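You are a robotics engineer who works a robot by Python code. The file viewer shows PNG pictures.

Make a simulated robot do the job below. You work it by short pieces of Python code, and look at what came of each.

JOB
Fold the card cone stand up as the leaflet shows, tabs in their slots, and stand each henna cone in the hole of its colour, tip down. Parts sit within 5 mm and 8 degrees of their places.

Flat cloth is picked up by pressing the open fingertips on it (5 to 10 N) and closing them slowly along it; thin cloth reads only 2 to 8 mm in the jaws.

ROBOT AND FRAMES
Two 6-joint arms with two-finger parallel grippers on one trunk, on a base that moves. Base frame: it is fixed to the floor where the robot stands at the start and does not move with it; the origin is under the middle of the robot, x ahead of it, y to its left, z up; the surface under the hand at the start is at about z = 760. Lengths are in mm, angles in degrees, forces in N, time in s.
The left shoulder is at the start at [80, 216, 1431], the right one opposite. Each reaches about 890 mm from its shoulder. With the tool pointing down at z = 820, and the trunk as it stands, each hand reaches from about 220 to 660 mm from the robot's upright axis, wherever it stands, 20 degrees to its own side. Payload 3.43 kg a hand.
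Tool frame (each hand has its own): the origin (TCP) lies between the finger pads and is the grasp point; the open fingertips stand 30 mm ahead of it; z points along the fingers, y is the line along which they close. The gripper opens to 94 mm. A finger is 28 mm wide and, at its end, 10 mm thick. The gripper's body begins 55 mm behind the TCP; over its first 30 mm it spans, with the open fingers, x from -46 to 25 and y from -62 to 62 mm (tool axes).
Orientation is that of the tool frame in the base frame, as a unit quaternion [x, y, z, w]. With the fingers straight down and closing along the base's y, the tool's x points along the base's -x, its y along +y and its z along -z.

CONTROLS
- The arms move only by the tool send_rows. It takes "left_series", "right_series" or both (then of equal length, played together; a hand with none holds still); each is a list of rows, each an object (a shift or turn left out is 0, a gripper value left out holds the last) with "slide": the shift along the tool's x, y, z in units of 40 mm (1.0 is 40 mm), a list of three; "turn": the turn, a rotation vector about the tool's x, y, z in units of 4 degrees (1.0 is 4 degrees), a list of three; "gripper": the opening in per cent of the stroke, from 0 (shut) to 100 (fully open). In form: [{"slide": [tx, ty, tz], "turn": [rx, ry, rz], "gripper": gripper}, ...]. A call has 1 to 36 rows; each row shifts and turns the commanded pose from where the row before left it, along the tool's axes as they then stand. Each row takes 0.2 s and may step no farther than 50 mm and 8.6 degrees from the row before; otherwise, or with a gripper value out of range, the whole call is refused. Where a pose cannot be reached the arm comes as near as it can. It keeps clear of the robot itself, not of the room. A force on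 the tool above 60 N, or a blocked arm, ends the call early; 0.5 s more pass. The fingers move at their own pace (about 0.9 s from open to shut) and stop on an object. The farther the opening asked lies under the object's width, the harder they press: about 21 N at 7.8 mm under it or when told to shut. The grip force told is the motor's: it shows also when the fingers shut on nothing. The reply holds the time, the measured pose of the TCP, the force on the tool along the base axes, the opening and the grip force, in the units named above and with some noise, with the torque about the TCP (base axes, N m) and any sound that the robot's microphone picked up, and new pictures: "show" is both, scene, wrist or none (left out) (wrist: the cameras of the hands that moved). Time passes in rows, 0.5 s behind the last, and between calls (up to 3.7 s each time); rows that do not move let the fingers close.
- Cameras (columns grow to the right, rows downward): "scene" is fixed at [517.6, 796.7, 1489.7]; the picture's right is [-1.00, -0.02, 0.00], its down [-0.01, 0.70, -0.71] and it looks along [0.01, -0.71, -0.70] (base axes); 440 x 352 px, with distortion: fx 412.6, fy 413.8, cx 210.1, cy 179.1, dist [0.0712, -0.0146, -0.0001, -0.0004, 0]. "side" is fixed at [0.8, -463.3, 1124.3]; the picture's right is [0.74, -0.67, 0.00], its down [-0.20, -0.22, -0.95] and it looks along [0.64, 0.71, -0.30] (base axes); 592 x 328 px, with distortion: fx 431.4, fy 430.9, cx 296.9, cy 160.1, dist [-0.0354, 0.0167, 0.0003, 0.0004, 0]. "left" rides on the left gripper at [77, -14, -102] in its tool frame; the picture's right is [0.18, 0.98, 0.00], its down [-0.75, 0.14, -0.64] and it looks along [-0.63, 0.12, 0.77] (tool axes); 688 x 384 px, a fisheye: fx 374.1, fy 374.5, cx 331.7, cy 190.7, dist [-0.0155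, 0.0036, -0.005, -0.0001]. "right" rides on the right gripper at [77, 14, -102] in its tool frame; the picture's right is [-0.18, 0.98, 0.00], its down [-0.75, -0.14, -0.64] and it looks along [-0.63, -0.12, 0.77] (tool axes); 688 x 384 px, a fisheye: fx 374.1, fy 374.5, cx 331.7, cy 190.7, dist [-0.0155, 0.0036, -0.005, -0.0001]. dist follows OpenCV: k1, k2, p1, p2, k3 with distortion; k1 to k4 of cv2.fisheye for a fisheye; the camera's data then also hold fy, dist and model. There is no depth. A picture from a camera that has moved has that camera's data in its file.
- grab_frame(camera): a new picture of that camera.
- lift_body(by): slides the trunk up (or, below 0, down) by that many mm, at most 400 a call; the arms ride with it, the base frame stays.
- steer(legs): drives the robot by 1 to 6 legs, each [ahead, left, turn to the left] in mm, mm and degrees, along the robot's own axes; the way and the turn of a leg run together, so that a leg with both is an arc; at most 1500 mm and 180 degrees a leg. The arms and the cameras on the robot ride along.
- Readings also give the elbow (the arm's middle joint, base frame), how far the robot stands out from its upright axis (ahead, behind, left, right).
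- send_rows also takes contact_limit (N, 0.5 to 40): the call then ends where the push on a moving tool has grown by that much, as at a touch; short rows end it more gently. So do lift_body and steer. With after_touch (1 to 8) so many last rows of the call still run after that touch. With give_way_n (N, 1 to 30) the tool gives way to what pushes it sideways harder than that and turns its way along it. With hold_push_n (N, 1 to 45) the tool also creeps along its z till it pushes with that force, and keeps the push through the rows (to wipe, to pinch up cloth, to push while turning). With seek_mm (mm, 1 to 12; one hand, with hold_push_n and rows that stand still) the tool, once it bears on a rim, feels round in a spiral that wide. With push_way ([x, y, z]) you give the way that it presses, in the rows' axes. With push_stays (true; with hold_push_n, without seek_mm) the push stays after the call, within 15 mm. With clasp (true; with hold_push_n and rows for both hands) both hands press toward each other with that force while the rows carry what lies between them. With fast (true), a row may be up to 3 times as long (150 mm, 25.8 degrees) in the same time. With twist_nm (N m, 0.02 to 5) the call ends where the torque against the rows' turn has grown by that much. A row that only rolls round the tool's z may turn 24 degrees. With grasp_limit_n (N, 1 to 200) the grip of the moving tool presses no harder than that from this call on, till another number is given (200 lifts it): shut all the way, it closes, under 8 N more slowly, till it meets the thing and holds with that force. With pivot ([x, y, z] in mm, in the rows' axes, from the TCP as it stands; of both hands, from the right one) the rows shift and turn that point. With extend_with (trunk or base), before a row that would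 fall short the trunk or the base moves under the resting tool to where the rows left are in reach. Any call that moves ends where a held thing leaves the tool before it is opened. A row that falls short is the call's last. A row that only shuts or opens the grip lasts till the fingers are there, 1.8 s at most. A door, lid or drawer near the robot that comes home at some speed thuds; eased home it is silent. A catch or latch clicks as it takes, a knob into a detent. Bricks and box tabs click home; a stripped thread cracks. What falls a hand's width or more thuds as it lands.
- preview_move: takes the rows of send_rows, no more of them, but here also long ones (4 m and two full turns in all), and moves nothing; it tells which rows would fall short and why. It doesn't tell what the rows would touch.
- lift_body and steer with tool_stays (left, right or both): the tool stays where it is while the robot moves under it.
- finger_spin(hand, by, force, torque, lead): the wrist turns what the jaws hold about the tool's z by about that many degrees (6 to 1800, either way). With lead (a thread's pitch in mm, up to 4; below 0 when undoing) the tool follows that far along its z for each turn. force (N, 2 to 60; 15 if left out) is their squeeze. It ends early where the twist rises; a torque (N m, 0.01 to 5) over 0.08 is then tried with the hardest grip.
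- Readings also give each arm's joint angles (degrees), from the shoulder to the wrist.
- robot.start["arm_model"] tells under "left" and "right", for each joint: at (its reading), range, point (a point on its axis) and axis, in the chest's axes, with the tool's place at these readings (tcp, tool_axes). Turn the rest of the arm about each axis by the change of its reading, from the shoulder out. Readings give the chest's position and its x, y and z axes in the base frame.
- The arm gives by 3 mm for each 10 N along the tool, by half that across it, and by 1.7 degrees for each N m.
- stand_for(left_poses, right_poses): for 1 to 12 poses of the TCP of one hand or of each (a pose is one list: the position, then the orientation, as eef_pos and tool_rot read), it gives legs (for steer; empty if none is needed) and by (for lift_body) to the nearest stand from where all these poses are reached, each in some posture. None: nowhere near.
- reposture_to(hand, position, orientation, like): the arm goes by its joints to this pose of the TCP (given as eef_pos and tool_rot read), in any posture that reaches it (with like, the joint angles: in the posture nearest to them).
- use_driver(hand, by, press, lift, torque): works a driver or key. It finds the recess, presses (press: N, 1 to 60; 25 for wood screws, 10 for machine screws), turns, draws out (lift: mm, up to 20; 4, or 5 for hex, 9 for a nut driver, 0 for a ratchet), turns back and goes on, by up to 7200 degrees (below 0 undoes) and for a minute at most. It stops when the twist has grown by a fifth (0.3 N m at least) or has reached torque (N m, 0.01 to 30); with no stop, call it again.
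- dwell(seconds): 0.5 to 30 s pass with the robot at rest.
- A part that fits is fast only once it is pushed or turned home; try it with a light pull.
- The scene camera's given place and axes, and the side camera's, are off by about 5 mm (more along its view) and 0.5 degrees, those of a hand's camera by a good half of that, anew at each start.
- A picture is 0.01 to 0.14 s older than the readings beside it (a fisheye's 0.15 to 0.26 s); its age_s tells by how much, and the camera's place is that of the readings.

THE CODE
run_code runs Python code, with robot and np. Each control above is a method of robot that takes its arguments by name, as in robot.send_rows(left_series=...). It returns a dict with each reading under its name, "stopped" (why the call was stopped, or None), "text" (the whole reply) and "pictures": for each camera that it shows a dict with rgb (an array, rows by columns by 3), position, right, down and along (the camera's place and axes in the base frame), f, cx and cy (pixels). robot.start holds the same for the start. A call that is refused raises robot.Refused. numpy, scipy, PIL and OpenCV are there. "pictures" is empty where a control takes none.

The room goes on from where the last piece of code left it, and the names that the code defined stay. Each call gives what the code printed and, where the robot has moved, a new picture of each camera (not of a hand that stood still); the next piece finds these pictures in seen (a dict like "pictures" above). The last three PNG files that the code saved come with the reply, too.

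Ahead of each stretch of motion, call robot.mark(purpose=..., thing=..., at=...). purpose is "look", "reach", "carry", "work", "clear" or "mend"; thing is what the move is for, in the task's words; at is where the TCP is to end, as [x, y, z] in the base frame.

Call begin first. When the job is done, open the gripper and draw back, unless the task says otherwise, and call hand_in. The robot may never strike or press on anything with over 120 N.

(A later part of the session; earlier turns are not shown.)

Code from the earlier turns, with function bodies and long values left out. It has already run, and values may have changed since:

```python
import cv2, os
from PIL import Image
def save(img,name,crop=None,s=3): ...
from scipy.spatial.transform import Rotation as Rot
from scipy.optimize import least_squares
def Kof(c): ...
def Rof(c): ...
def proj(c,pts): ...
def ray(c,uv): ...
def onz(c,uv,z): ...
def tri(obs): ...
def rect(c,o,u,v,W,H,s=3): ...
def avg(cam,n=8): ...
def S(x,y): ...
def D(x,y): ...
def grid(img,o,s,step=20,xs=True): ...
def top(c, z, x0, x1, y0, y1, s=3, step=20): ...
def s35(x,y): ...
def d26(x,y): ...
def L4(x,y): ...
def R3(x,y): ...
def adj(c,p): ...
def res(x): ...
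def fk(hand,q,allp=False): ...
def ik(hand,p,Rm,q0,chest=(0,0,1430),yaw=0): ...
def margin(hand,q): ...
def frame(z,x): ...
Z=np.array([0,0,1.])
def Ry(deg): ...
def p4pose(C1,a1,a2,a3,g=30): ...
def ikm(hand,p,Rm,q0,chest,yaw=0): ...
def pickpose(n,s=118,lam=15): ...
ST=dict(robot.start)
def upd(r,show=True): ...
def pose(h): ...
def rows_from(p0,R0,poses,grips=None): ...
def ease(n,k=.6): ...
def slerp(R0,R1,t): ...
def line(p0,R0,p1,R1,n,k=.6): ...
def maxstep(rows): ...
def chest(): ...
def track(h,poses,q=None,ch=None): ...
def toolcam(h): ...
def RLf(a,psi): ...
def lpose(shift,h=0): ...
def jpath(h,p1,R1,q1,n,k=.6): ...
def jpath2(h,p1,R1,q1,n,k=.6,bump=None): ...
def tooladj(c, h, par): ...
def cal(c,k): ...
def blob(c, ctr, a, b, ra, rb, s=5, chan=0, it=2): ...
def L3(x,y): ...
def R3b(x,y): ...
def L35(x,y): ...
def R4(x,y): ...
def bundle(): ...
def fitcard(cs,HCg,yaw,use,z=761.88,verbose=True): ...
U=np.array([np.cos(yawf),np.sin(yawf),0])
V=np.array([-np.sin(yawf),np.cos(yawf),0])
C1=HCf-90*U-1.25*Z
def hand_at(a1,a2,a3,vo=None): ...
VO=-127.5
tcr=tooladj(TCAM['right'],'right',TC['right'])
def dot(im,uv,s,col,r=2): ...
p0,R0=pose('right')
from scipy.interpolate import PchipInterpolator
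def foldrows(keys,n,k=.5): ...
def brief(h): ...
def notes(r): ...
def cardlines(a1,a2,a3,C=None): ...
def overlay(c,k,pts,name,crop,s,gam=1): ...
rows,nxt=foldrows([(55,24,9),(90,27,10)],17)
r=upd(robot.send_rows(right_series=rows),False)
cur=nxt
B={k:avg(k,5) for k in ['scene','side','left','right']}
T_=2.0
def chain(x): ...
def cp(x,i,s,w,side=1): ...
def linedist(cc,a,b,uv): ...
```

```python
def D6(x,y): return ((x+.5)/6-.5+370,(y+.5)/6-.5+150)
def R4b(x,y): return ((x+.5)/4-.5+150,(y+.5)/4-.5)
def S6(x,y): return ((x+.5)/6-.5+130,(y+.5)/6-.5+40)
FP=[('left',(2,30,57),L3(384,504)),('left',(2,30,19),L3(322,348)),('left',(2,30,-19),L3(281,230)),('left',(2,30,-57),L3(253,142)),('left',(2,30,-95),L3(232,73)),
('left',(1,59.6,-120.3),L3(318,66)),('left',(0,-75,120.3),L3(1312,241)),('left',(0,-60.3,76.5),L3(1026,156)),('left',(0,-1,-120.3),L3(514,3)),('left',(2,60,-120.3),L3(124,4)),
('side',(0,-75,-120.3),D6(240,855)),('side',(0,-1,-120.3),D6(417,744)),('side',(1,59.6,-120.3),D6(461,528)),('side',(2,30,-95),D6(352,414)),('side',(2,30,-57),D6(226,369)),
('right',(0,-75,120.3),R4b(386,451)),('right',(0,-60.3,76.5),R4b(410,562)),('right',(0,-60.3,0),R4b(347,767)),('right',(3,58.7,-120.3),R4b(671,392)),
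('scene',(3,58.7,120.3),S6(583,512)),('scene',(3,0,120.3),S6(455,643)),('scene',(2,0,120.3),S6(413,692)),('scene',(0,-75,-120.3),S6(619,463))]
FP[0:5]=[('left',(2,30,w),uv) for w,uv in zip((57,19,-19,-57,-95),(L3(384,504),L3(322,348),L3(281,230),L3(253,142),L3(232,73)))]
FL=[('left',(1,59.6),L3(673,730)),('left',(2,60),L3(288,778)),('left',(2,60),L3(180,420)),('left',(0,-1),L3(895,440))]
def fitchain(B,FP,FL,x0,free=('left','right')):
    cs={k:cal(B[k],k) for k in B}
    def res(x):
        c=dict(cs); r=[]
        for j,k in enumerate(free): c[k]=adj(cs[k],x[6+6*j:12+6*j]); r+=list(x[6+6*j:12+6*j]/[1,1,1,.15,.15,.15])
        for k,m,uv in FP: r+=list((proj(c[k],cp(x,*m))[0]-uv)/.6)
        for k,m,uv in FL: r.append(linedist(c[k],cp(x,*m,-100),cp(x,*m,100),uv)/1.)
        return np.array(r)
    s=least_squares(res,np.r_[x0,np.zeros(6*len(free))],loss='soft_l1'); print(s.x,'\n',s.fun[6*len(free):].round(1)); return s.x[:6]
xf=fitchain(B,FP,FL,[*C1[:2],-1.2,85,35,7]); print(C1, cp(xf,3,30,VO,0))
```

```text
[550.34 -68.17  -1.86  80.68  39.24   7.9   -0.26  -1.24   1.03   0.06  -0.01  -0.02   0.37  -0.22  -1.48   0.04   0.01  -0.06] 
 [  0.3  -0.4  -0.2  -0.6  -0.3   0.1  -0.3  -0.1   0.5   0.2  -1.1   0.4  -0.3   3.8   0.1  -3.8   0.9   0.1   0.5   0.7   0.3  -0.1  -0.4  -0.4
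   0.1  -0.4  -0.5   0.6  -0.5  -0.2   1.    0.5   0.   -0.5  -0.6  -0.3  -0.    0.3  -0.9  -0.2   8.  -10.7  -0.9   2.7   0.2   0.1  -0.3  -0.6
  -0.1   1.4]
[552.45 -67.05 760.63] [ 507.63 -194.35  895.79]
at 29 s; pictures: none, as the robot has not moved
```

```python
def setmodel(x):
    global C1,U,V
    yw=np.radians(x[2]);U=np.array([np.cos(yw),np.sin(yw),0]);V=np.array([-np.sin(yw),np.cos(yw),0]); C1=np.array([x[0],x[1],761.88-T_/2])
setmodel([xf[0],xf[1],-1.75])
pl,Rl=pose('left')
for nm,q in [('contact a',(14,10,30)),('contact b',(-14,10,30)),('upper tip a',(14,-10,30)),('upper tip b',(-14,-10,30)),('step a',(14,-14.5,0)),('step b',(-14,-14.5,0)),('back a',(14,-14.5,-45)),('back b',(-14,-14.5,-45)),('body',(25,-55,-55)),('body',(-46,-55,-55)),('cam',(77,-14,-102))]:
    w=pl+Rl@np.array(q)-C1; print(nm,np.round([w@U,w@V,w[2]],1))
d=ray(tcr,R4b(710,555))[0]; e=tcr['position']+d*(14-tcr['position'][0])/d[0]; print('edge',e)
d=ray(tcr,R4b(680,392))[0]; print('corner',tcr['position']+d*(e[2]-tcr['position'][2])/d[2])
pr_,Rr_=pose('right'); w=pr_-C1; print(w@U,w@V,w[2])
```

```text
contact a [-42.5  97.6   0.1]
contact b [-15.  102.6   0.2]
upper tip a [-40.2  84.7  15.2]
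upper tip b [-12.7  89.7  15.2]
step a [-43.8 104.   38.3]
step b [-16.2 109.   38.4]
back a [-49.9 137.3  67.9]
back b [-22.4 142.3  68. ]
body [-57.4 116.5 105. ]
body [ 12.4 129.1 105.2]
cam [-119.7  168.6  104.9]
edge [14.    0.56  2.82]
corner [28.39  1.13  2.82]
-40.876380793048206 -127.2357144661138 136.51999999999998
at 29 s; pictures: none, as the robot has not moved
```

```python
for uv in [(107,281),(566,230),(84,355),(602,310)]:
    d=ray(tcr,uv)[0]
    print([(tcr['position']+d*(v-tcr['position'][i])/d[i]).round(1) for i,v in((0,25),(2,-55))])
pts=[pl+Rl@np.array(q) for q in [(xx,yy,zz) for xx in(25,-25) for yy in(-55,55) for zz in(-55,-80)]]
overlay(B['right'],'right',np.array(pts),'a.png',(230,0,400,160),7)
for nm,q in [('body',(25,-55,-55)),('body',(25,-55,-85)),('body',(25,-62,-55))]:
    for da in(0,5,7):
        ct=pl+Rl@np.array([0,10,30.]); Rn=Rl@Rot.from_euler('x',da,degrees=True).as_matrix(); pn=ct-Rn@np.array([0,10,30.])
        w=pn+Rn@np.array(q)-C1; lo=pn+Rn@np.array([25,62,-55]); print(q,da,np.round([w@U,w@V,w[2]],1),'low corner',lo.round(),'tilt',np.degrees(np.arccos(-Rn[2,2])).round())
```

```text
[array([ 25. , -46.5, -56.2]), array([ 23.5, -48.2, -55. ])]
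[array([ 25. ,  47.4, -57.3]), array([ 22.2,  49.4, -55. ])]
[array([ 25. , -44.7, -75. ]), array([-19.8, -96.8, -55. ])]
[array([ 25. ,  46.7, -74.8]), array([-19.3,  76.3, -55. ])]
(25, -55, -55) 0 [-57.4 116.5 105. ] low corner [485. 126. 778.] tilt 49.0
(25, -55, -55) 5 [-59.1 125.4 102.7] low corner [485. 127. 769.] tilt 54.0
(25, -55, -55) 7 [-59.7 128.9 101.6] low corner [485. 128. 766.] tilt 56.0
(25, -55, -85) 0 [-61.5 138.7 124.7] low corner [485. 126. 778.] tilt 49.0
(25, -55, -85) 5 [-63.4 149.2 120.4] low corner [485. 127. 769.] tilt 54.0
(25, -55, -85) 7 [-64.2 153.3 118.4] low corner [485. 128. 766.] tilt 56.0
(25, -62, -55) 0 [-56.6 111.9 110.2] low corner [485. 126. 778.] tilt 49.0
(25, -62, -55) 5 [-58.3 121.3 108.4] low corner [485. 127. 769.] tilt 54.0
(25, -62, -55) 7 [-59.  125.  107.4] low corner [485. 128. 766.] tilt 56.0
at 29 s; pictures: a.png
```

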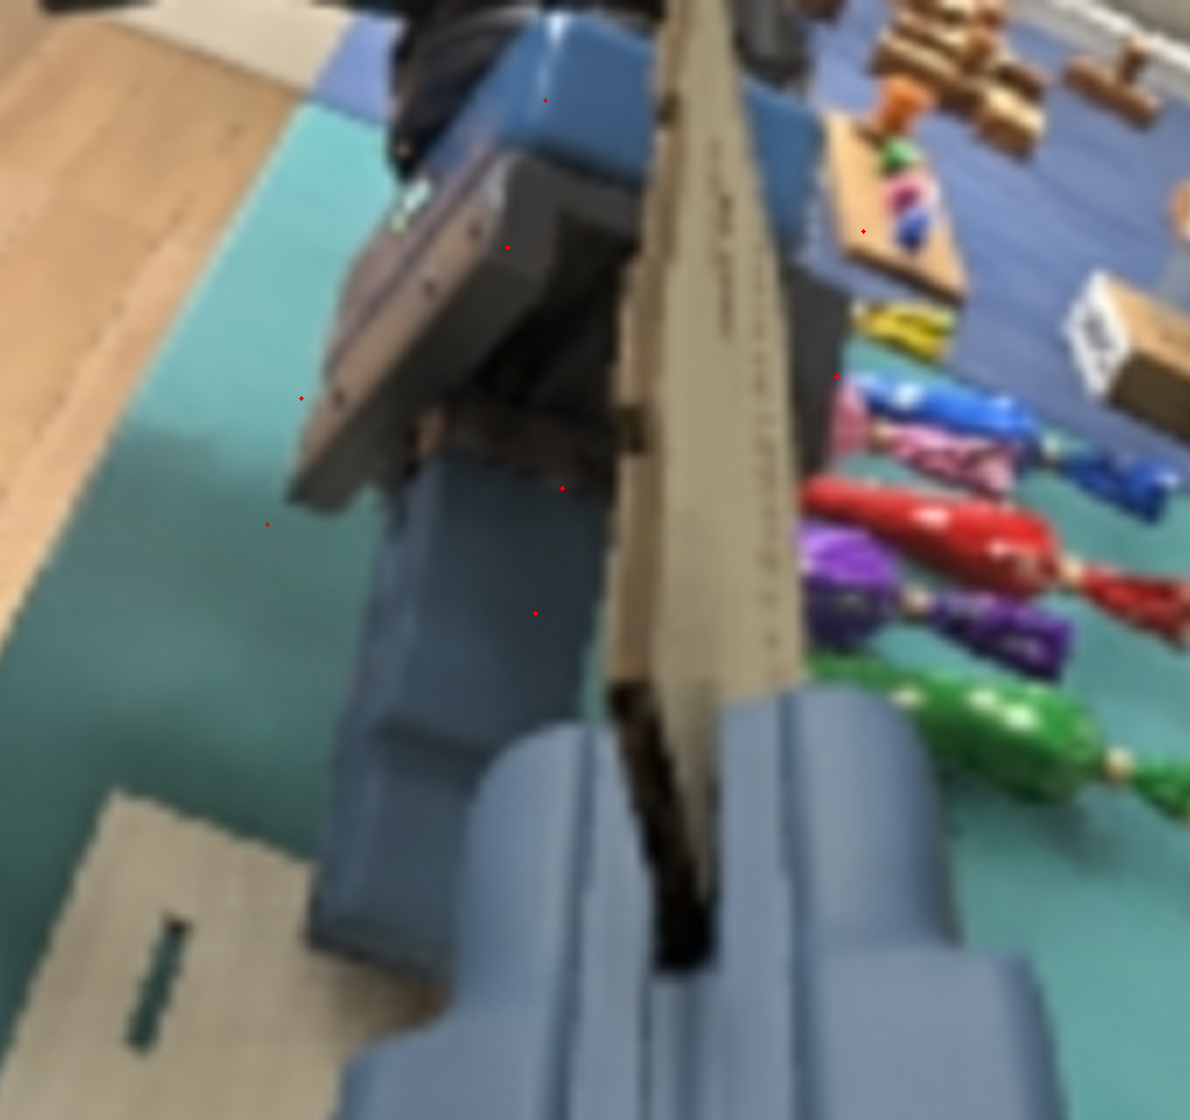

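```python
pl,Rl=pose('left'); ct=pl+Rl@np.array([0,10,30.]); Pp=[]
for t in ease(3):
    Rn=Rl@Rot.from_euler('x',4*t,degrees=True).as_matrix(); Pp.append((ct-Rn@np.array([0,10,30.]),Rn))
robot.mark(purpose='work',thing='card cone stand',at=list(map(float,Pp[-1][0])))
r=upd(robot.send_rows(left_series=rows_from(pl,Rl,Pp),hold_push_n=15,push_way=list(map(float,Rl.T@-Z)),push_stays=True),False); brief('left');brief('right');notes(r)
G=31.5; VO=-127.0
def hand_at(a1,a2,a3,vo=None):
    p,th=p4pose(C1+V*(VO if vo is None else vo),a1,a2,a3,G); return p,frame(V,Ry(th)@U)
def cmdpose(h):
    # measured pose less what the arm gives under load
    p,Rm=pose(h); F=np.array(ST[h+'_wrist_force']); T=np.array(ST[h+'_wrist_torque'])
    f=Rm.T@F; return p-Rm@(f*[.15,.15,.3]), Rot.from_rotvec(-np.radians(1.7*T)).as_matrix()@Rm
def foldpath(keys,n,k=.5):
    keys=np.array([cur]+list(keys),float)
    tt=np.linspace(0,1,len(keys)); f=PchipInterpolator(tt,keys) if len(keys)>2 else (lambda t:keys[0]+np.outer(t,keys[1]-keys[0]))
    td=np.linspace(0,1,200); ad=f(td); pd=np.array([hand_at(*a)[0] for a in ad])
    s=np.r_[0,np.cumsum(np.hypot(np.linalg.norm(np.diff(pd,axis=0),axis=1)/2,np.diff(ad.sum(1))))]
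    an=f(np.interp(ease(n,k)*s[-1],s,td)); Pp=[hand_at(*a) for a in an]
    pc,Rc=cmdpose('right'); pm,Rm=hand_at(*cur); dp=pc-pm; dr=Rot.from_matrix(Rc@Rm.T).as_rotvec(); print('offset',dp,np.degrees(dr))
    w=np.clip(1-np.arange(1,n+1)/(n*.6),0,1)
    Pp=[(p+dp*a,Rot.from_rotvec(dr*a).as_matrix()@R_) for (p,R_),a in zip(Pp,w)]
    return rows_from(pc,Rc,Pp),an[-1],Pp
cur=np.array([80.7,39.2,7.5])
rows,nxt,Pp=foldpath([(90,45,9),(91,84,15)],14); print(maxstep(rows)); Q,E=track('right',Pp); print(Q.min(0),E.max())
robot.mark(purpose='work',thing='card cone stand',at=list(map(float,hand_at(*nxt)[0])))
r=upd(robot.send_rows(right_series=rows),False); cur=nxt
brief('right');brief('left');notes(r);print(hand_at(*cur)[0])
overlay(avg('left',3),'left',cardlines(*cur),'b.png',(0,0,688,260),2)
```

```text
left [523.2, 50.2, 787.0] [-0.066, 0.893, -0.444, 0.036] F [-0.5, -1.2, 14.7] [0.02, 2.11, 14.03] T [-0.32, -0.06, -0.02] open 0.0 16.4 q [10.9, -6.6, 0.0, 115.5, 54.8, -102.9, 13.7]
right [505.9, -194.2, 897.5] [0.324, 0.63, 0.636, -0.305] F [0.0, 6.3, 1.8] [0.17, 0.08, 1.5] T [-0.11, 0.02, -0.24] open 1.4 21.2 q [21.7, -3.8, 0.0, 110.3, 95.8, -109.4, 70.5]
   t: 30.1
   left_still pressing with: 15
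offset [-1.26 -2.18  0.1 ] [-0.06  0.21  0.56]
(np.float64(8.40668893916122), np.float64(5.787331369926731))
[  22.24  -11.86    0.    104.18   91.02 -113.54   -7.43] 0.04118383454308762
right [452.9, -192.0, 820.5] [-0.049, 0.705, 0.704, 0.069] F [-0.3, -2.4, -1.6] [0.17, 0.08, 1.5] T [-0.1, 0.18, 0.0] open 1.4 21.6 q [25.3, -12.2, 0.0, 104.5, 91.1, -113.6, -6.9]
left [523.2, 50.2, 787.1] [-0.066, 0.894, -0.443, 0.035] F [-0.4, -0.4, 13.2] [0.02, 2.11, 14.03] T [-0.19, -0.01, 0.01] open 0.0 16.7 q [11.0, -6.6, 0.0, 115.5, 54.7, -103.0, 13.7]
   t: 33.3
   left_still pressing with: 15
[ 454.67 -192.31  820.63]
at 33 s; pictures: scene, right, left, side, b.png
```

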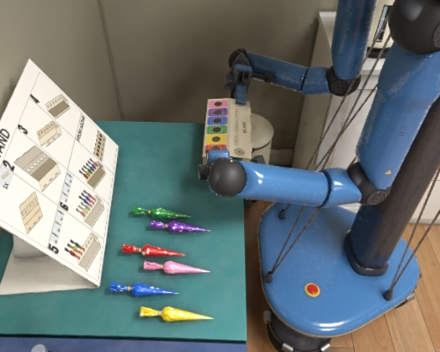

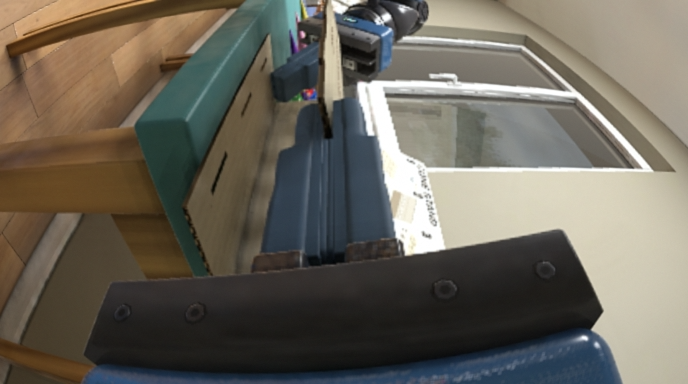

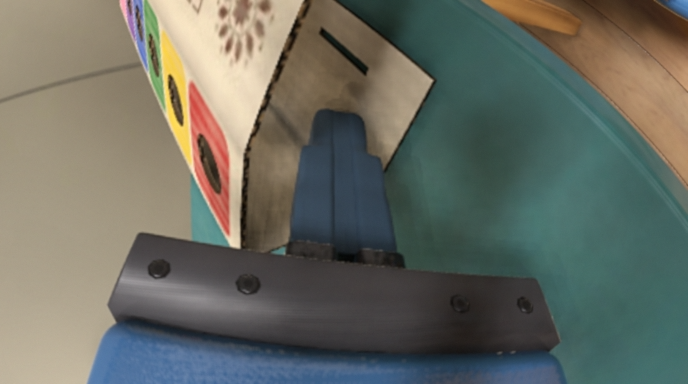

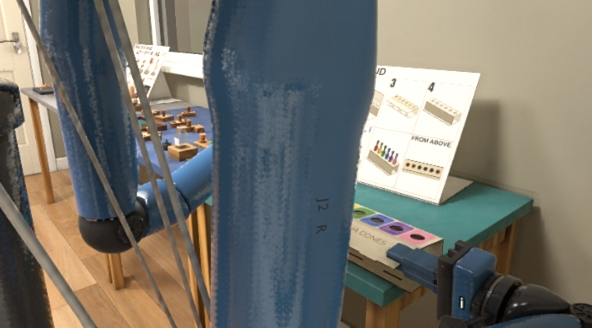

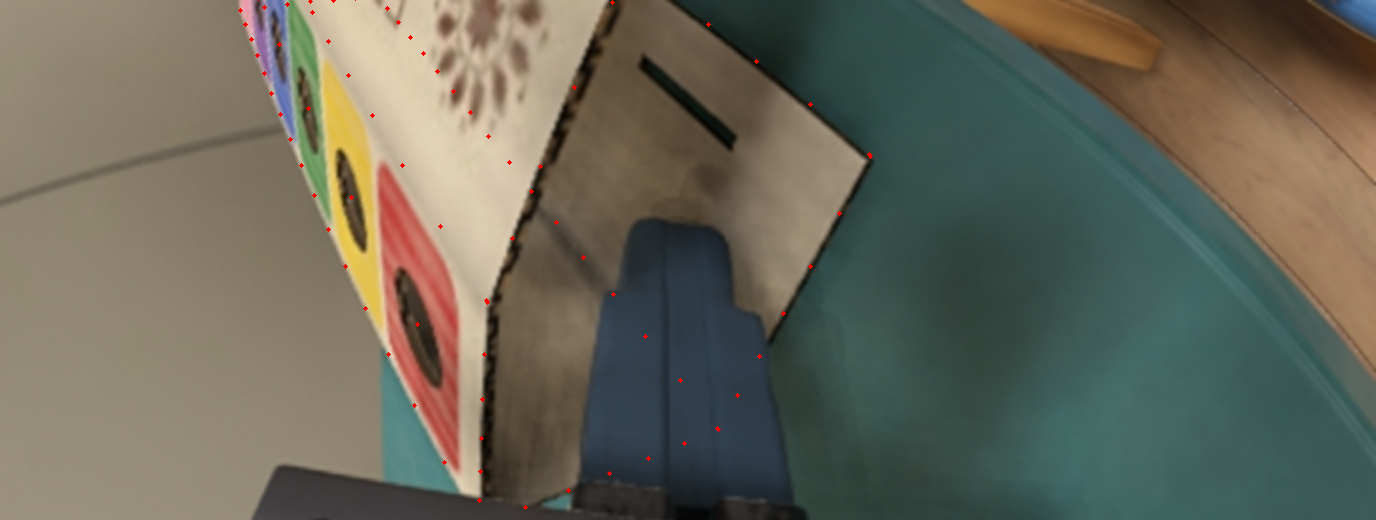

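```python
rows,nxt,Pp=foldpath([(90,83.5,96.5)],15); print(maxstep(rows)); Q,E=track('right',Pp); print(Q.min(0),E.max())
robot.mark(purpose='work',thing='card cone stand',at=list(map(float,hand_at(*nxt)[0])))
r=upd(robot.send_rows(right_series=rows),False); cur=nxt
brief('right');brief('left');notes(r);print(hand_at(*cur)[0])
B={k:avg(k,5) for k in ['scene','side','left','right']}
overlay(B['left'],'left',cardlines(*cur),'a.png',(150,0,470,260),4)
save(B['left'],'b.png',(270,0,450,130),8); save(B['side'],'c.png',(330,170,480,320),6)
```

```text
offset [-1.71  1.03  0.11] [0.24 0.12 0.13]
(np.float64(3.820781062455556), np.float64(6.6748224705974435))
[  22.75  -12.07    0.     95.18   89.35 -113.34  -91.79] 0.03291484454609678
right [487.1, -193.4, 795.9] [-0.494, 0.506, 0.491, 0.508] F [0.7, -3.4, 0.2] [0.17, 0.08, 1.5] T [0.11, 0.1, 0.0] open 1.4 21.1 q [22.8, -6.8, 0.0, 95.0, 89.2, -111.1, -92.1]
left [523.2, 50.4, 787.1] [-0.066, 0.894, -0.443, 0.035] F [0.5, 0.5, 13.3] [0.02, 2.11, 14.03] T [-0.21, 0.03, -0.04] open 0.0 16.3 q [11.0, -6.6, 0.0, 115.5, 54.6, -103.0, 13.7]
   t: 36.8
   left_still pressing with: 15
[ 486.88 -193.29  796.17]
at 37 s; pictures: scene, right, side, a.png, b.png, c.png
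```

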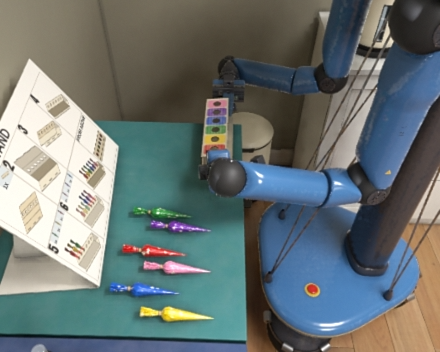

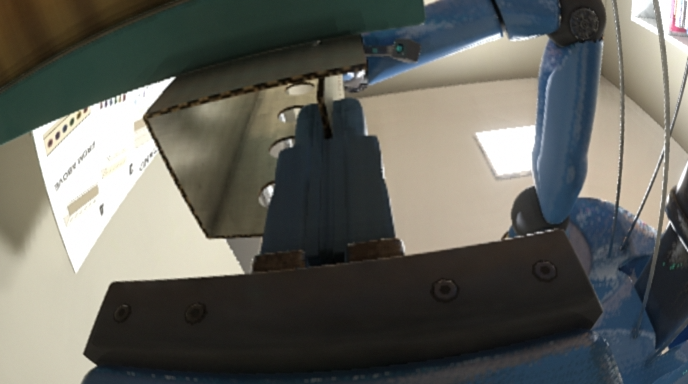

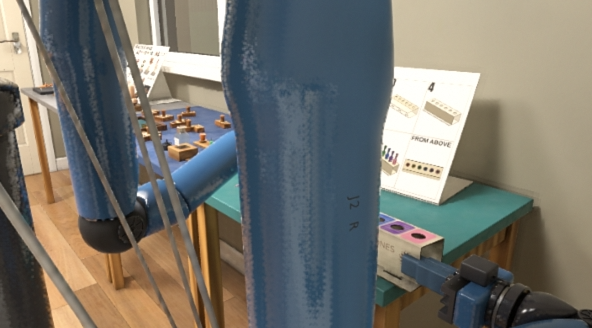

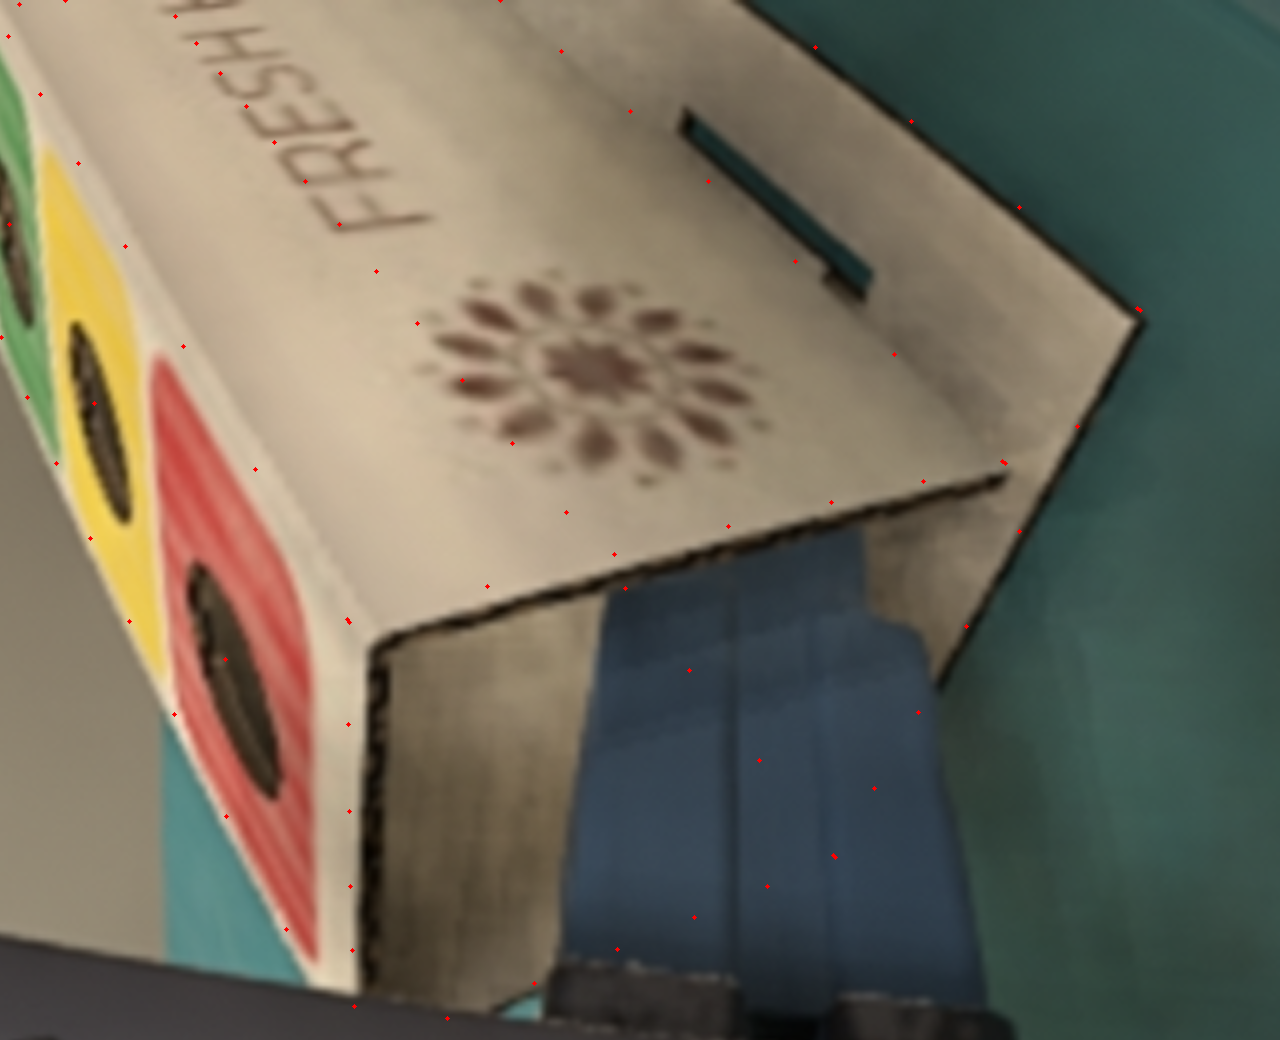

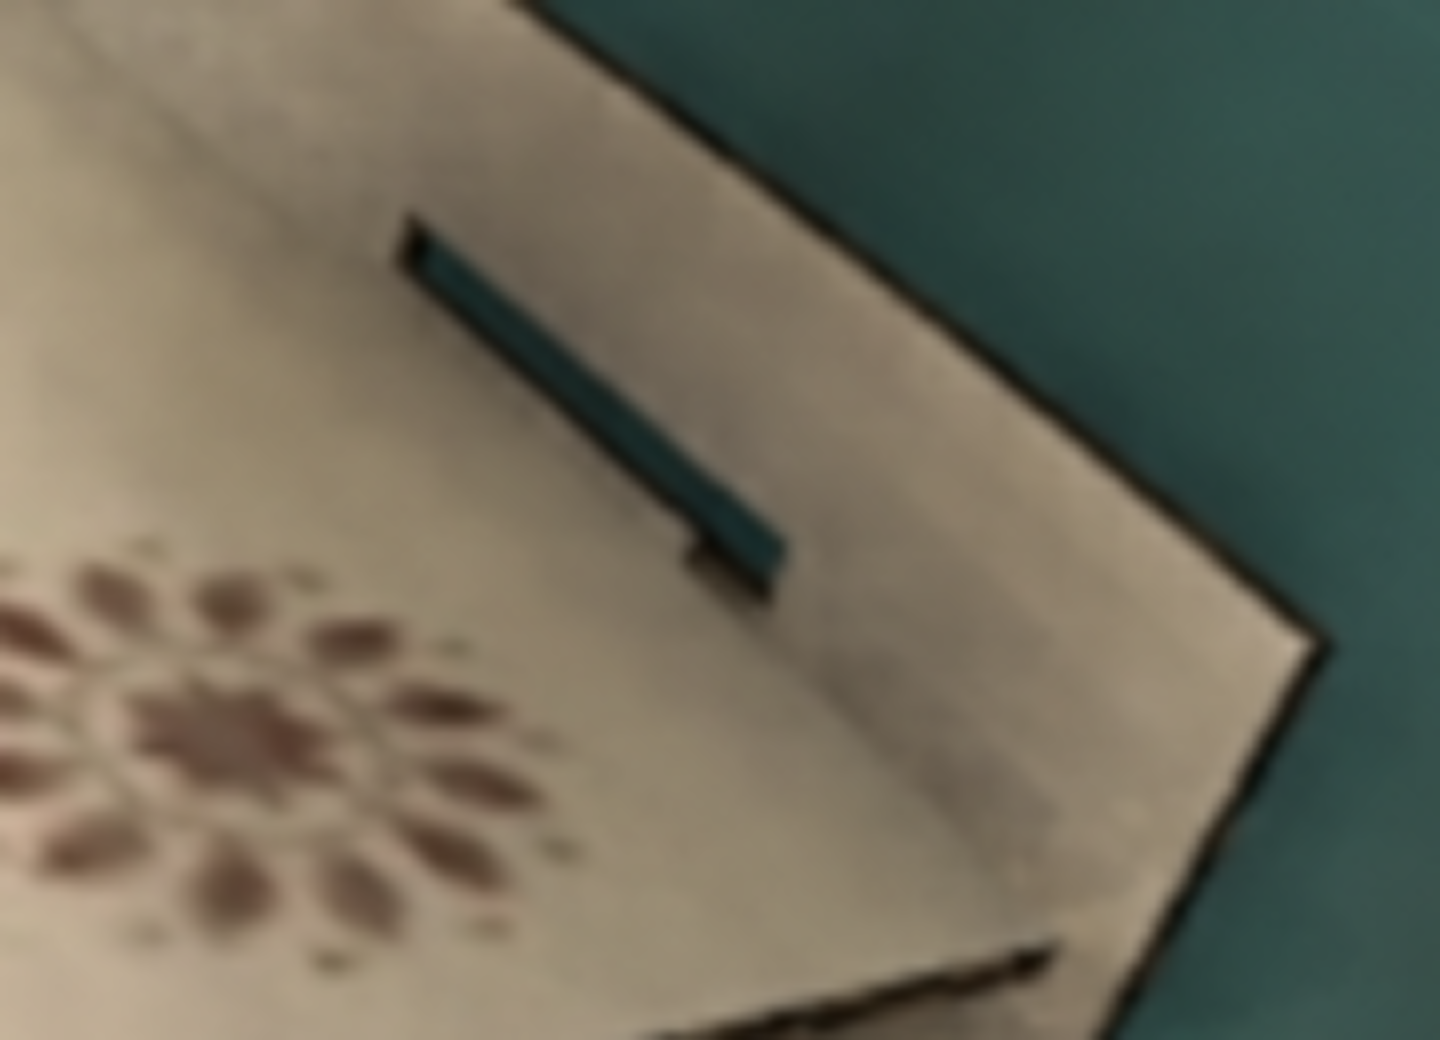

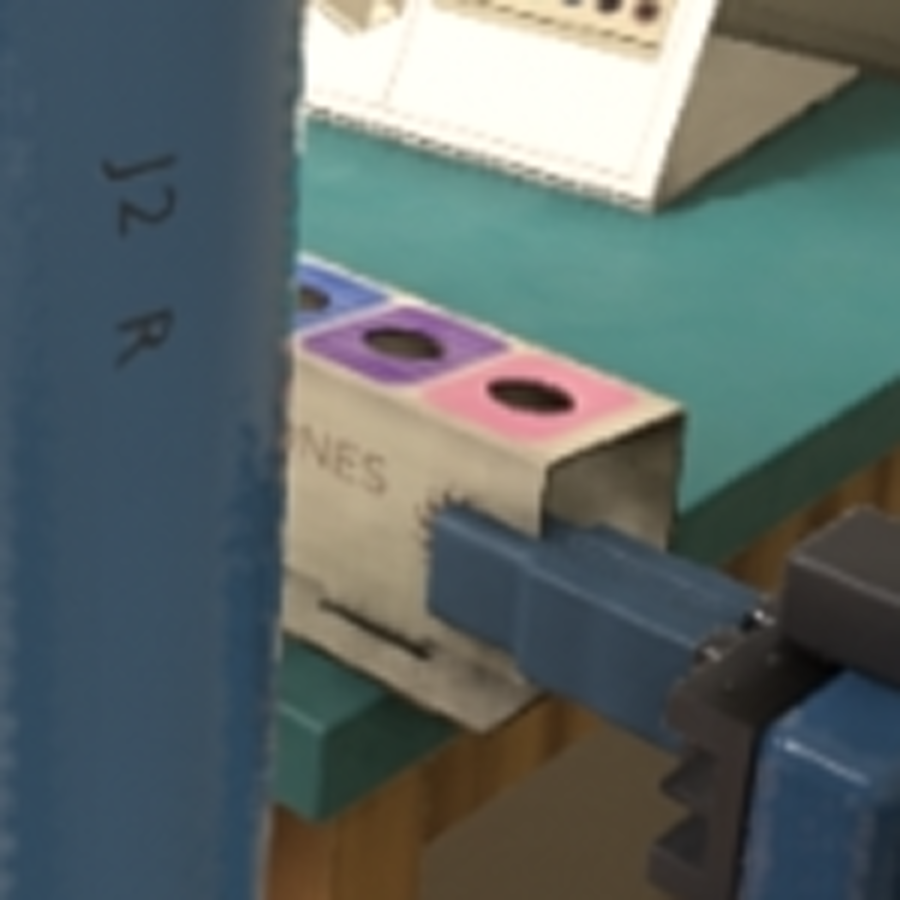

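```python
def L8(x,y): return ((x+.5)/8-.5+270,(y+.5)/8-.5)
def L4b(x,y): return ((x+.5)/4-.5+150,(y+.5)/4-.5)
cl=cal(B['left'],'left')
def uvw(p): w=p-C1; return np.array([w@U,w@V,w[2]])
def onplane(c,uv,p,n): d=ray(c,uv)[0]; return c['position']+d*((p-c['position'])@n)/(d@n)
for zz in(761.9,761.0):
    print('z',zz,[uvw(onz(cl,[uv],zz)[0]).round(1) for uv in(L8(1318,640),L8(786,545),L8(770,604),L8(412,213),L8(393,260),L8(1092,1039))])
for vv in(120.3,121.5):
    print('V',vv,[uvw(onplane(cl,uv,C1+vv*V,V)).round(1) for uv in(L8(1318,640),L8(1337,648),L8(1092,1039),L8(1060,938),L8(1052,972),L4b(368,648),L4b(388,660),L4b(360,990))])
save(B['right'],'a.png',(130,10,400,250),5)
```

```text
z 761.9 [array([-74.8, 121.2,   1. ]), array([-60.2,  93.6,   1. ]), array([-57. ,  94.1,   1. ]), array([-60.3,  60.5,   1. ]), array([-57.1,  60.2,   1. ]), array([-52.2, 120.9,   1. ])]
z 761.0 [array([-74.3, 120.7,   0.1]), array([-59.6,  92.8,   0.1]), array([-56.4,  93.3,   0.1]), array([-59.7,  59.5,   0.1]), array([-56.5,  59.1,   0.1]), array([-51.5, 120.4,   0.1])]
V 120.3 [array([-74. , 120.3,  -0.6]), array([-73.4, 120.3,  -2.4]), array([-51.4, 120.3,  -0. ]), array([-58.8, 120.3,   6.6]), array([-56.7, 120.3,   5.9]), array([-56.7, 120.3,  65.1]), array([-55. , 120.3,  63.4]), array([-12.5, 120.3,  60.8])]
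V 121.5 [array([-75.1, 121.5,   1.6]), array([-74.5, 121.5,  -0.2]), array([-53. , 121.5,   2.1]), array([-60.2, 121.5,   8.7]), array([-58.2, 121.5,   7.9]), array([-58.2, 121.5,  65.8]), array([-56.5, 121.5,  64.2]), array([-14.9, 121.5,  61.6])]
at 37 s; pictures: a.png
```

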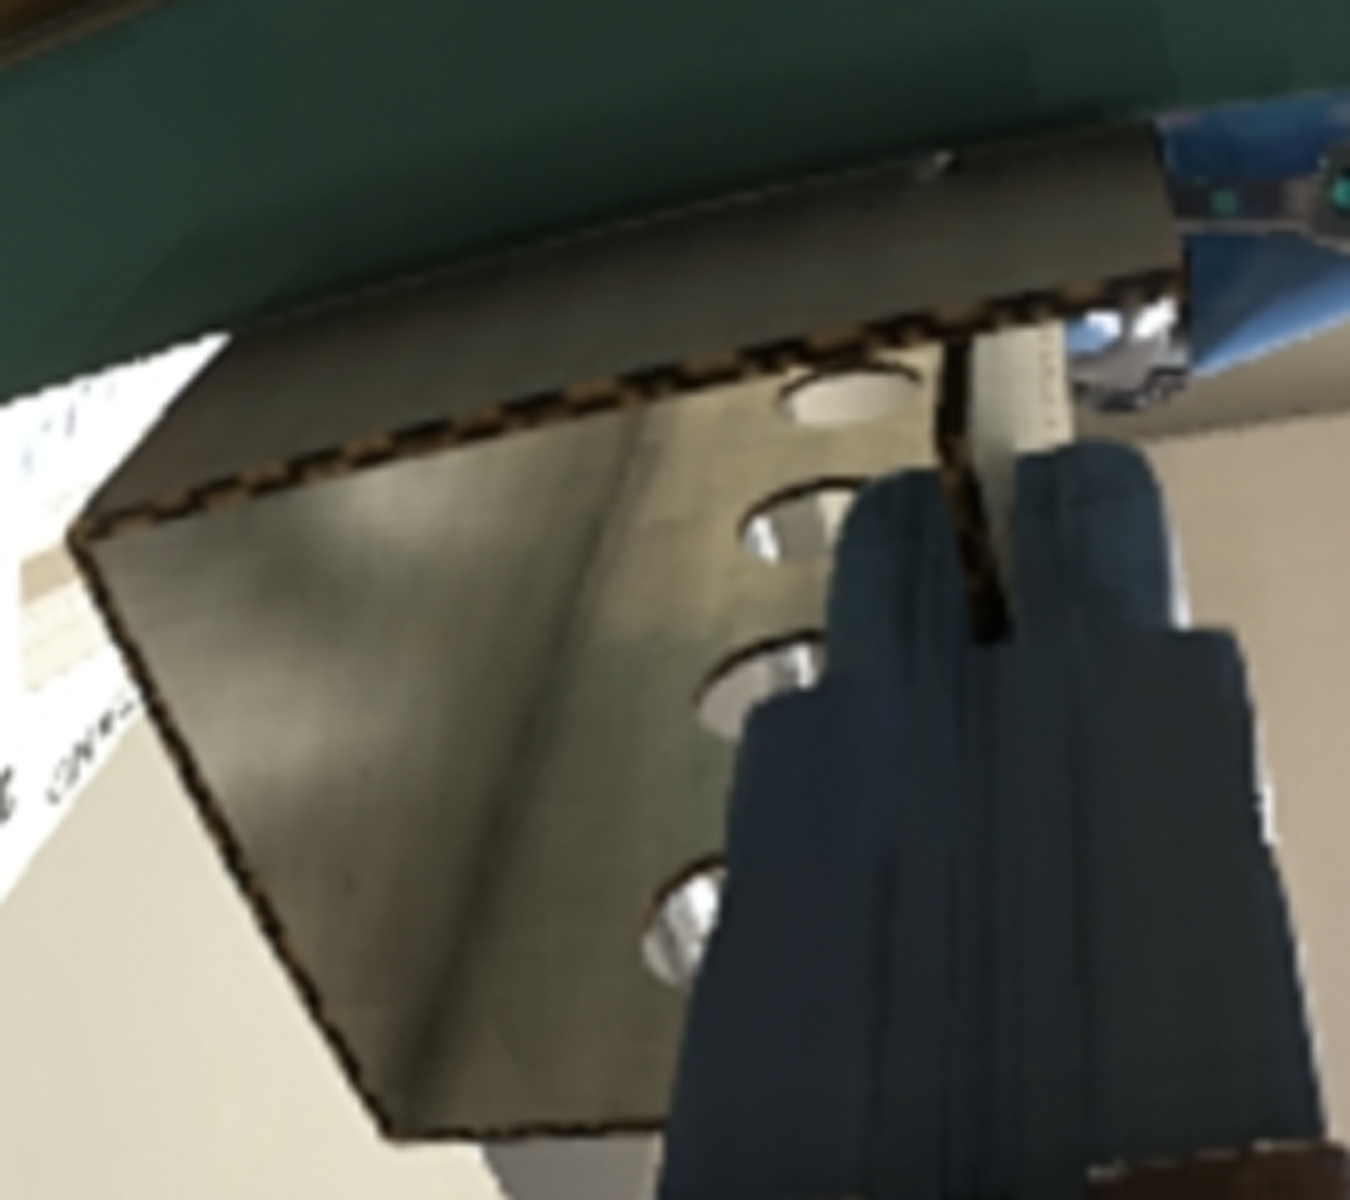

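```python
def R5(x,y): return ((x+.5)/5-.5+130,(y+.5)/5-.5+10)
cr=cal(B['right'],'right')
print([uvw(onplane(cr,uv,C1-120.3*V,V)).round(1) for uv in(R5(1189,282),R5(951,445),R5(78,535),R5(392,1135))])
p0,R0=pose('right')
rows=rows_from(p0,R0,[(p0-Z*s,R0) for s in(1.5,3,4.2,5.4,6.4,7.4,8.2,9)])+[{'slide':[0,0,0]}]*2
robot.mark(purpose='work',thing='card cone stand',at=list(map(float,p0-Z*7)))
r=upd(robot.send_rows(right_series=rows,contact_limit=10),False)
brief('right');brief('left');notes(r)
B={k:avg(k,5) for k in ['scene','side','left','right']}
save(B['left'],'b.png',(270,0,450,130),8); save(B['right'],'a.png',(130,10,400,250),5)
```

```text
[array([ -75.8, -120.3,    0.9]), array([ -60.1, -120.3,    8.9]), array([  -1.4, -120.3,    1.7]), array([  -1.6, -120.3,   60.2])]
right [487.7, -192.7, 789.3] [-0.495, 0.505, 0.489, 0.511] F [-2.5, -4.0, 7.9] [-2.11, -2.82, 7.97] T [0.04, -0.14, 0.03] open 1.4 21.0 q [22.8, -6.5, 0.0, 93.4, 88.8, -111.1, -94.0]
left [523.2, 50.4, 786.9] [-0.067, 0.894, -0.442, 0.036] F [1.0, 1.9, 15.6] [1.21, 1.22, 14.26] T [-0.22, -0.06, 0.01] open 0.0 16.0 q [11.0, -6.6, 0.0, 115.4, 54.6, -102.8, 13.6]
   t: 38.9
   left_mean force: [1.21, 1.22, 14.26]
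   left_still pressing with: 15
   right_mean force: [-2.11, -2.82, 7.97]
   heard: click, click, click
at 39 s; pictures: scene, right, side, b.png, a.png
```

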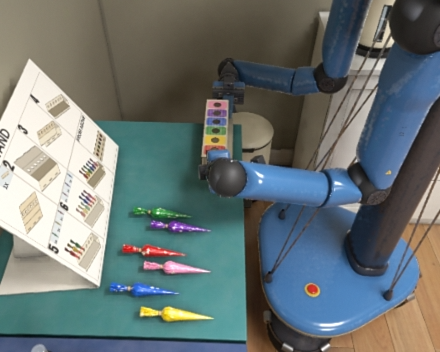

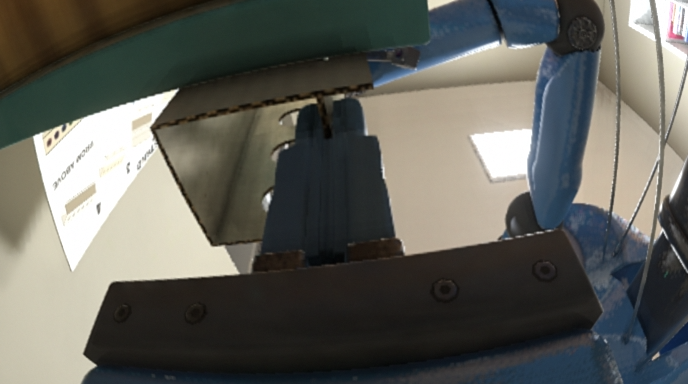

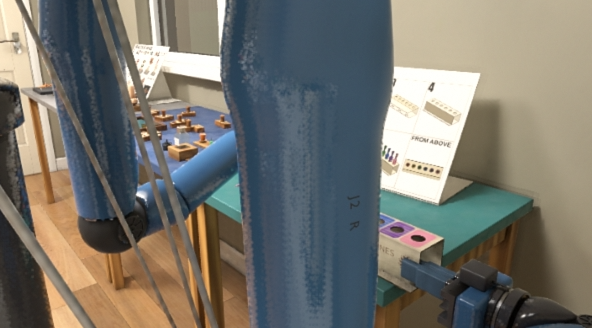

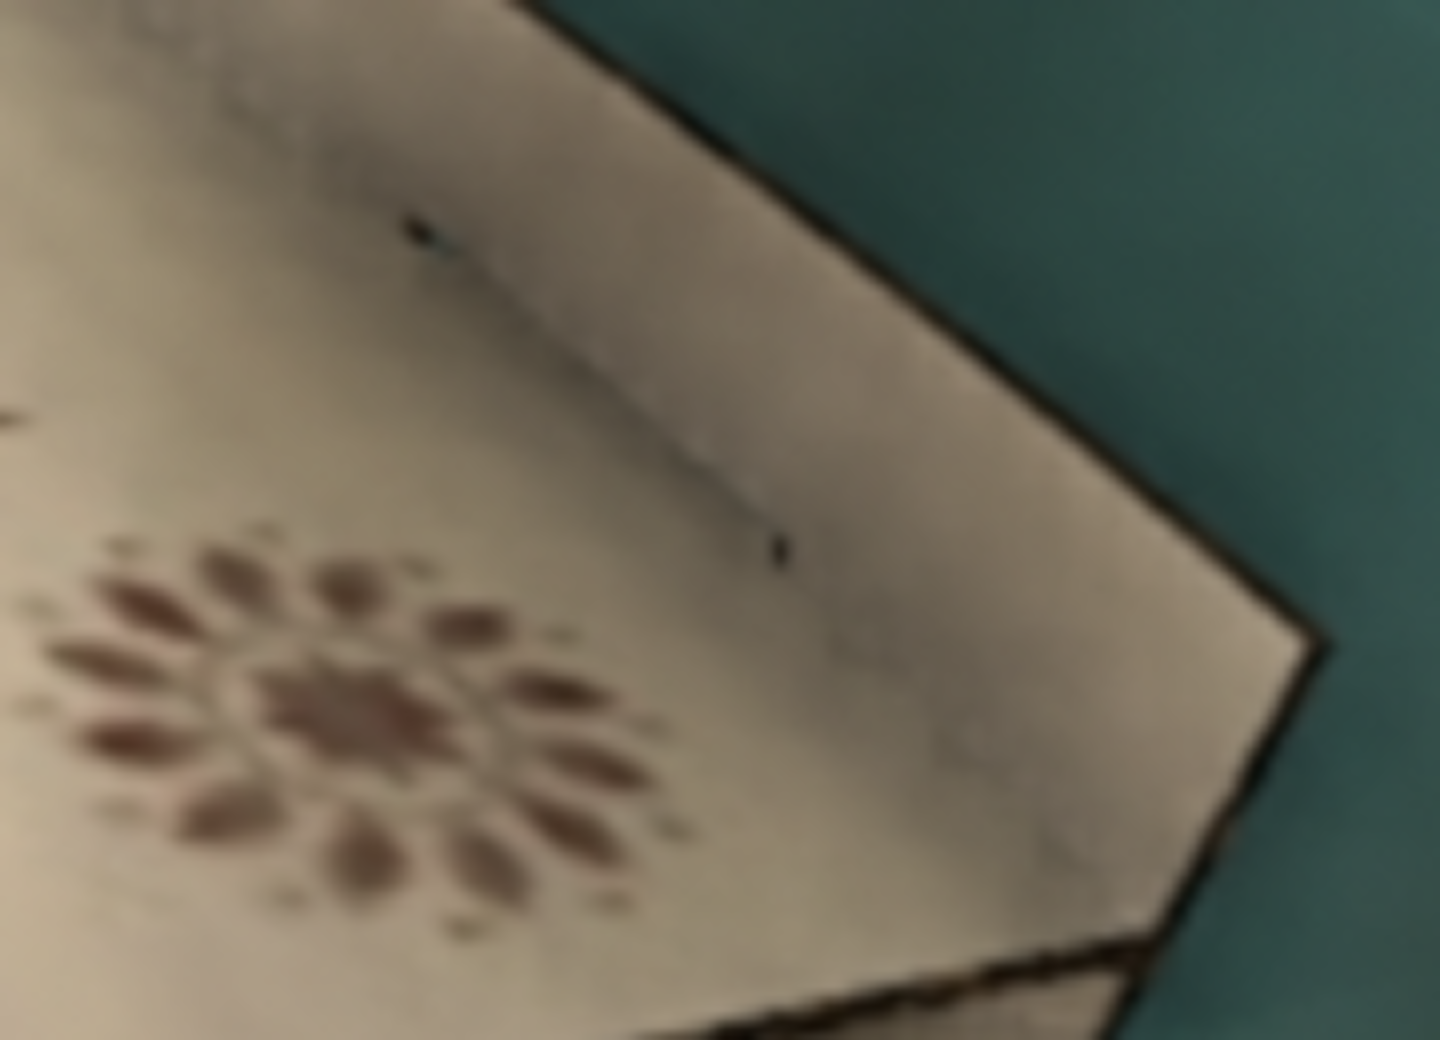

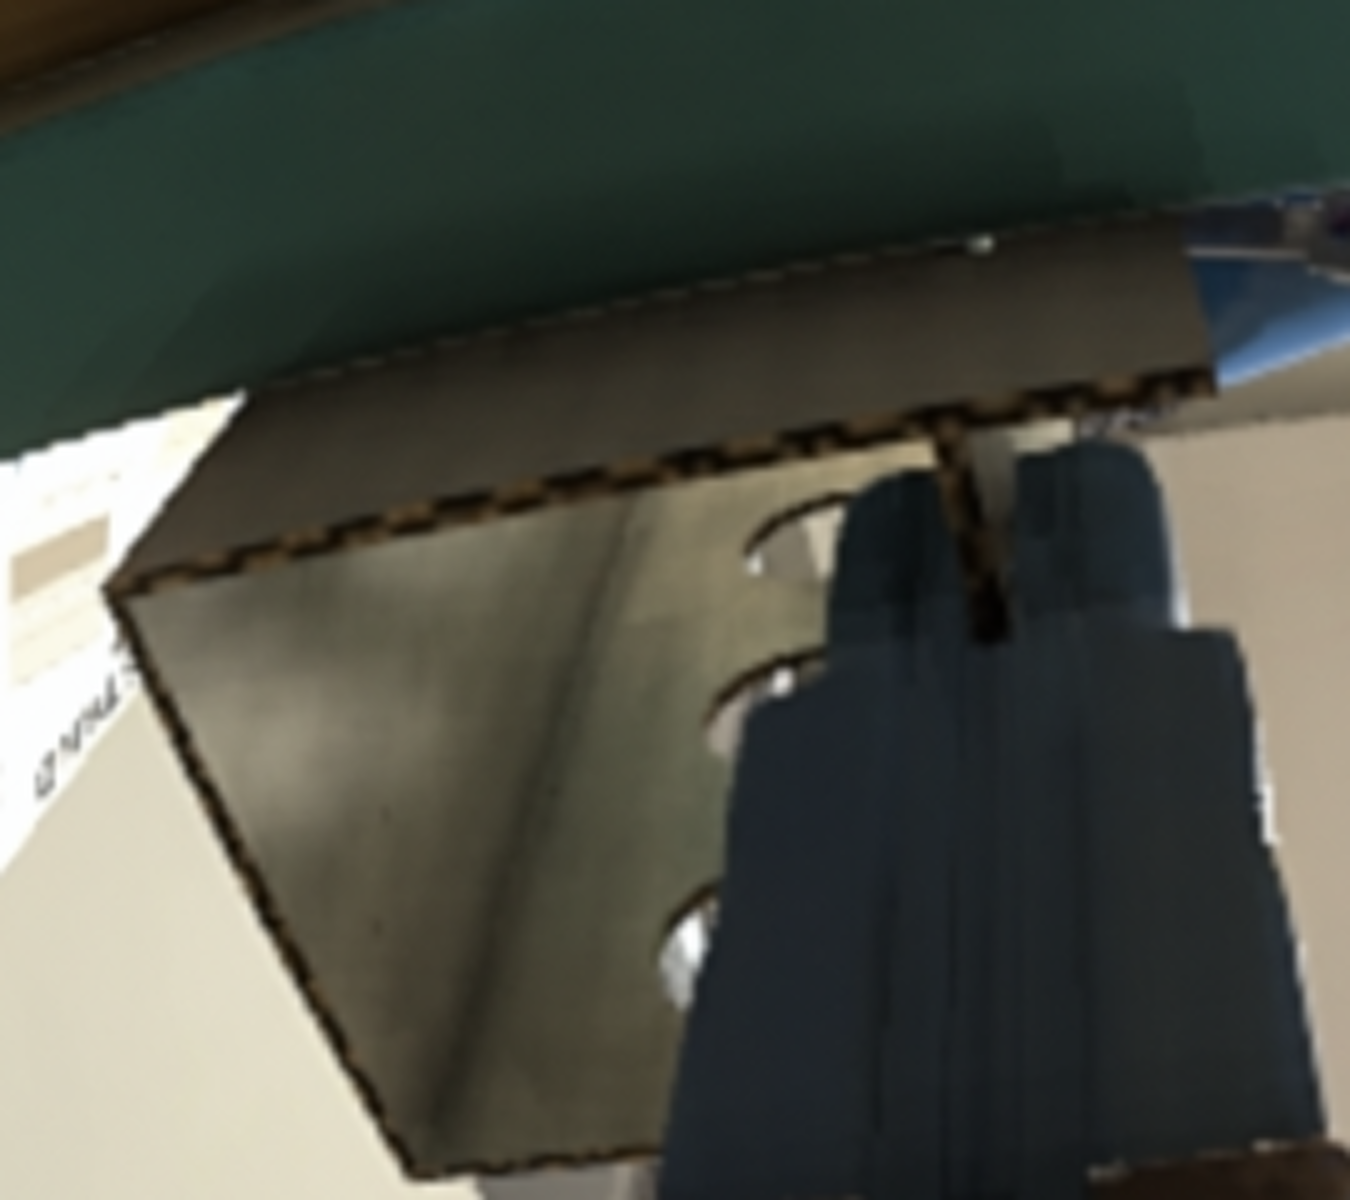

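```python
p0,R0=pose('right')
rows=rows_from(p0,R0,[(p0+Z*s,R0) for s in(1.3,2.6,3.6,4.4)])+[{'slide':[0,0,0]}]*3
robot.mark(purpose='work',thing='card cone stand',at=list(map(float,p0+Z*2)))
r=upd(robot.send_rows(right_series=rows),False)
brief('right');brief('left');notes(r)
B={k:avg(k,4) for k in ['left','right']}
save(B['left'],'b.png',(270,0,450,130),5); save(B['right'],'a.png',(130,10,400,250),4)
```

```text
right [489.5, -192.1, 790.7] [-0.494, 0.507, 0.491, 0.507] F [-1.4, -2.0, -1.0] [-0.76, -2.75, -1.15] T [0.01, 0.01, 0.0] open 1.4 20.5 q [22.7, -6.6, 0.0, 93.9, 88.8, -111.0, -93.0]
left [523.2, 50.4, 786.9] [-0.067, 0.894, -0.442, 0.036] F [-0.7, 3.0, 15.3] [-0.35, 2.42, 15.79] T [-0.22, -0.02, 0.04] open 0.0 16.7 q [11.0, -6.7, 0.0, 115.5, 54.6, -103.0, 13.6]
   t: 40.4
   left_mean force: [-0.35, 2.42, 15.79]
   left_still pressing with: 15
   right_mean force: [-0.76, -2.75, -1.15]
at 40 s; pictures: scene, right, side, b.png, a.png
```

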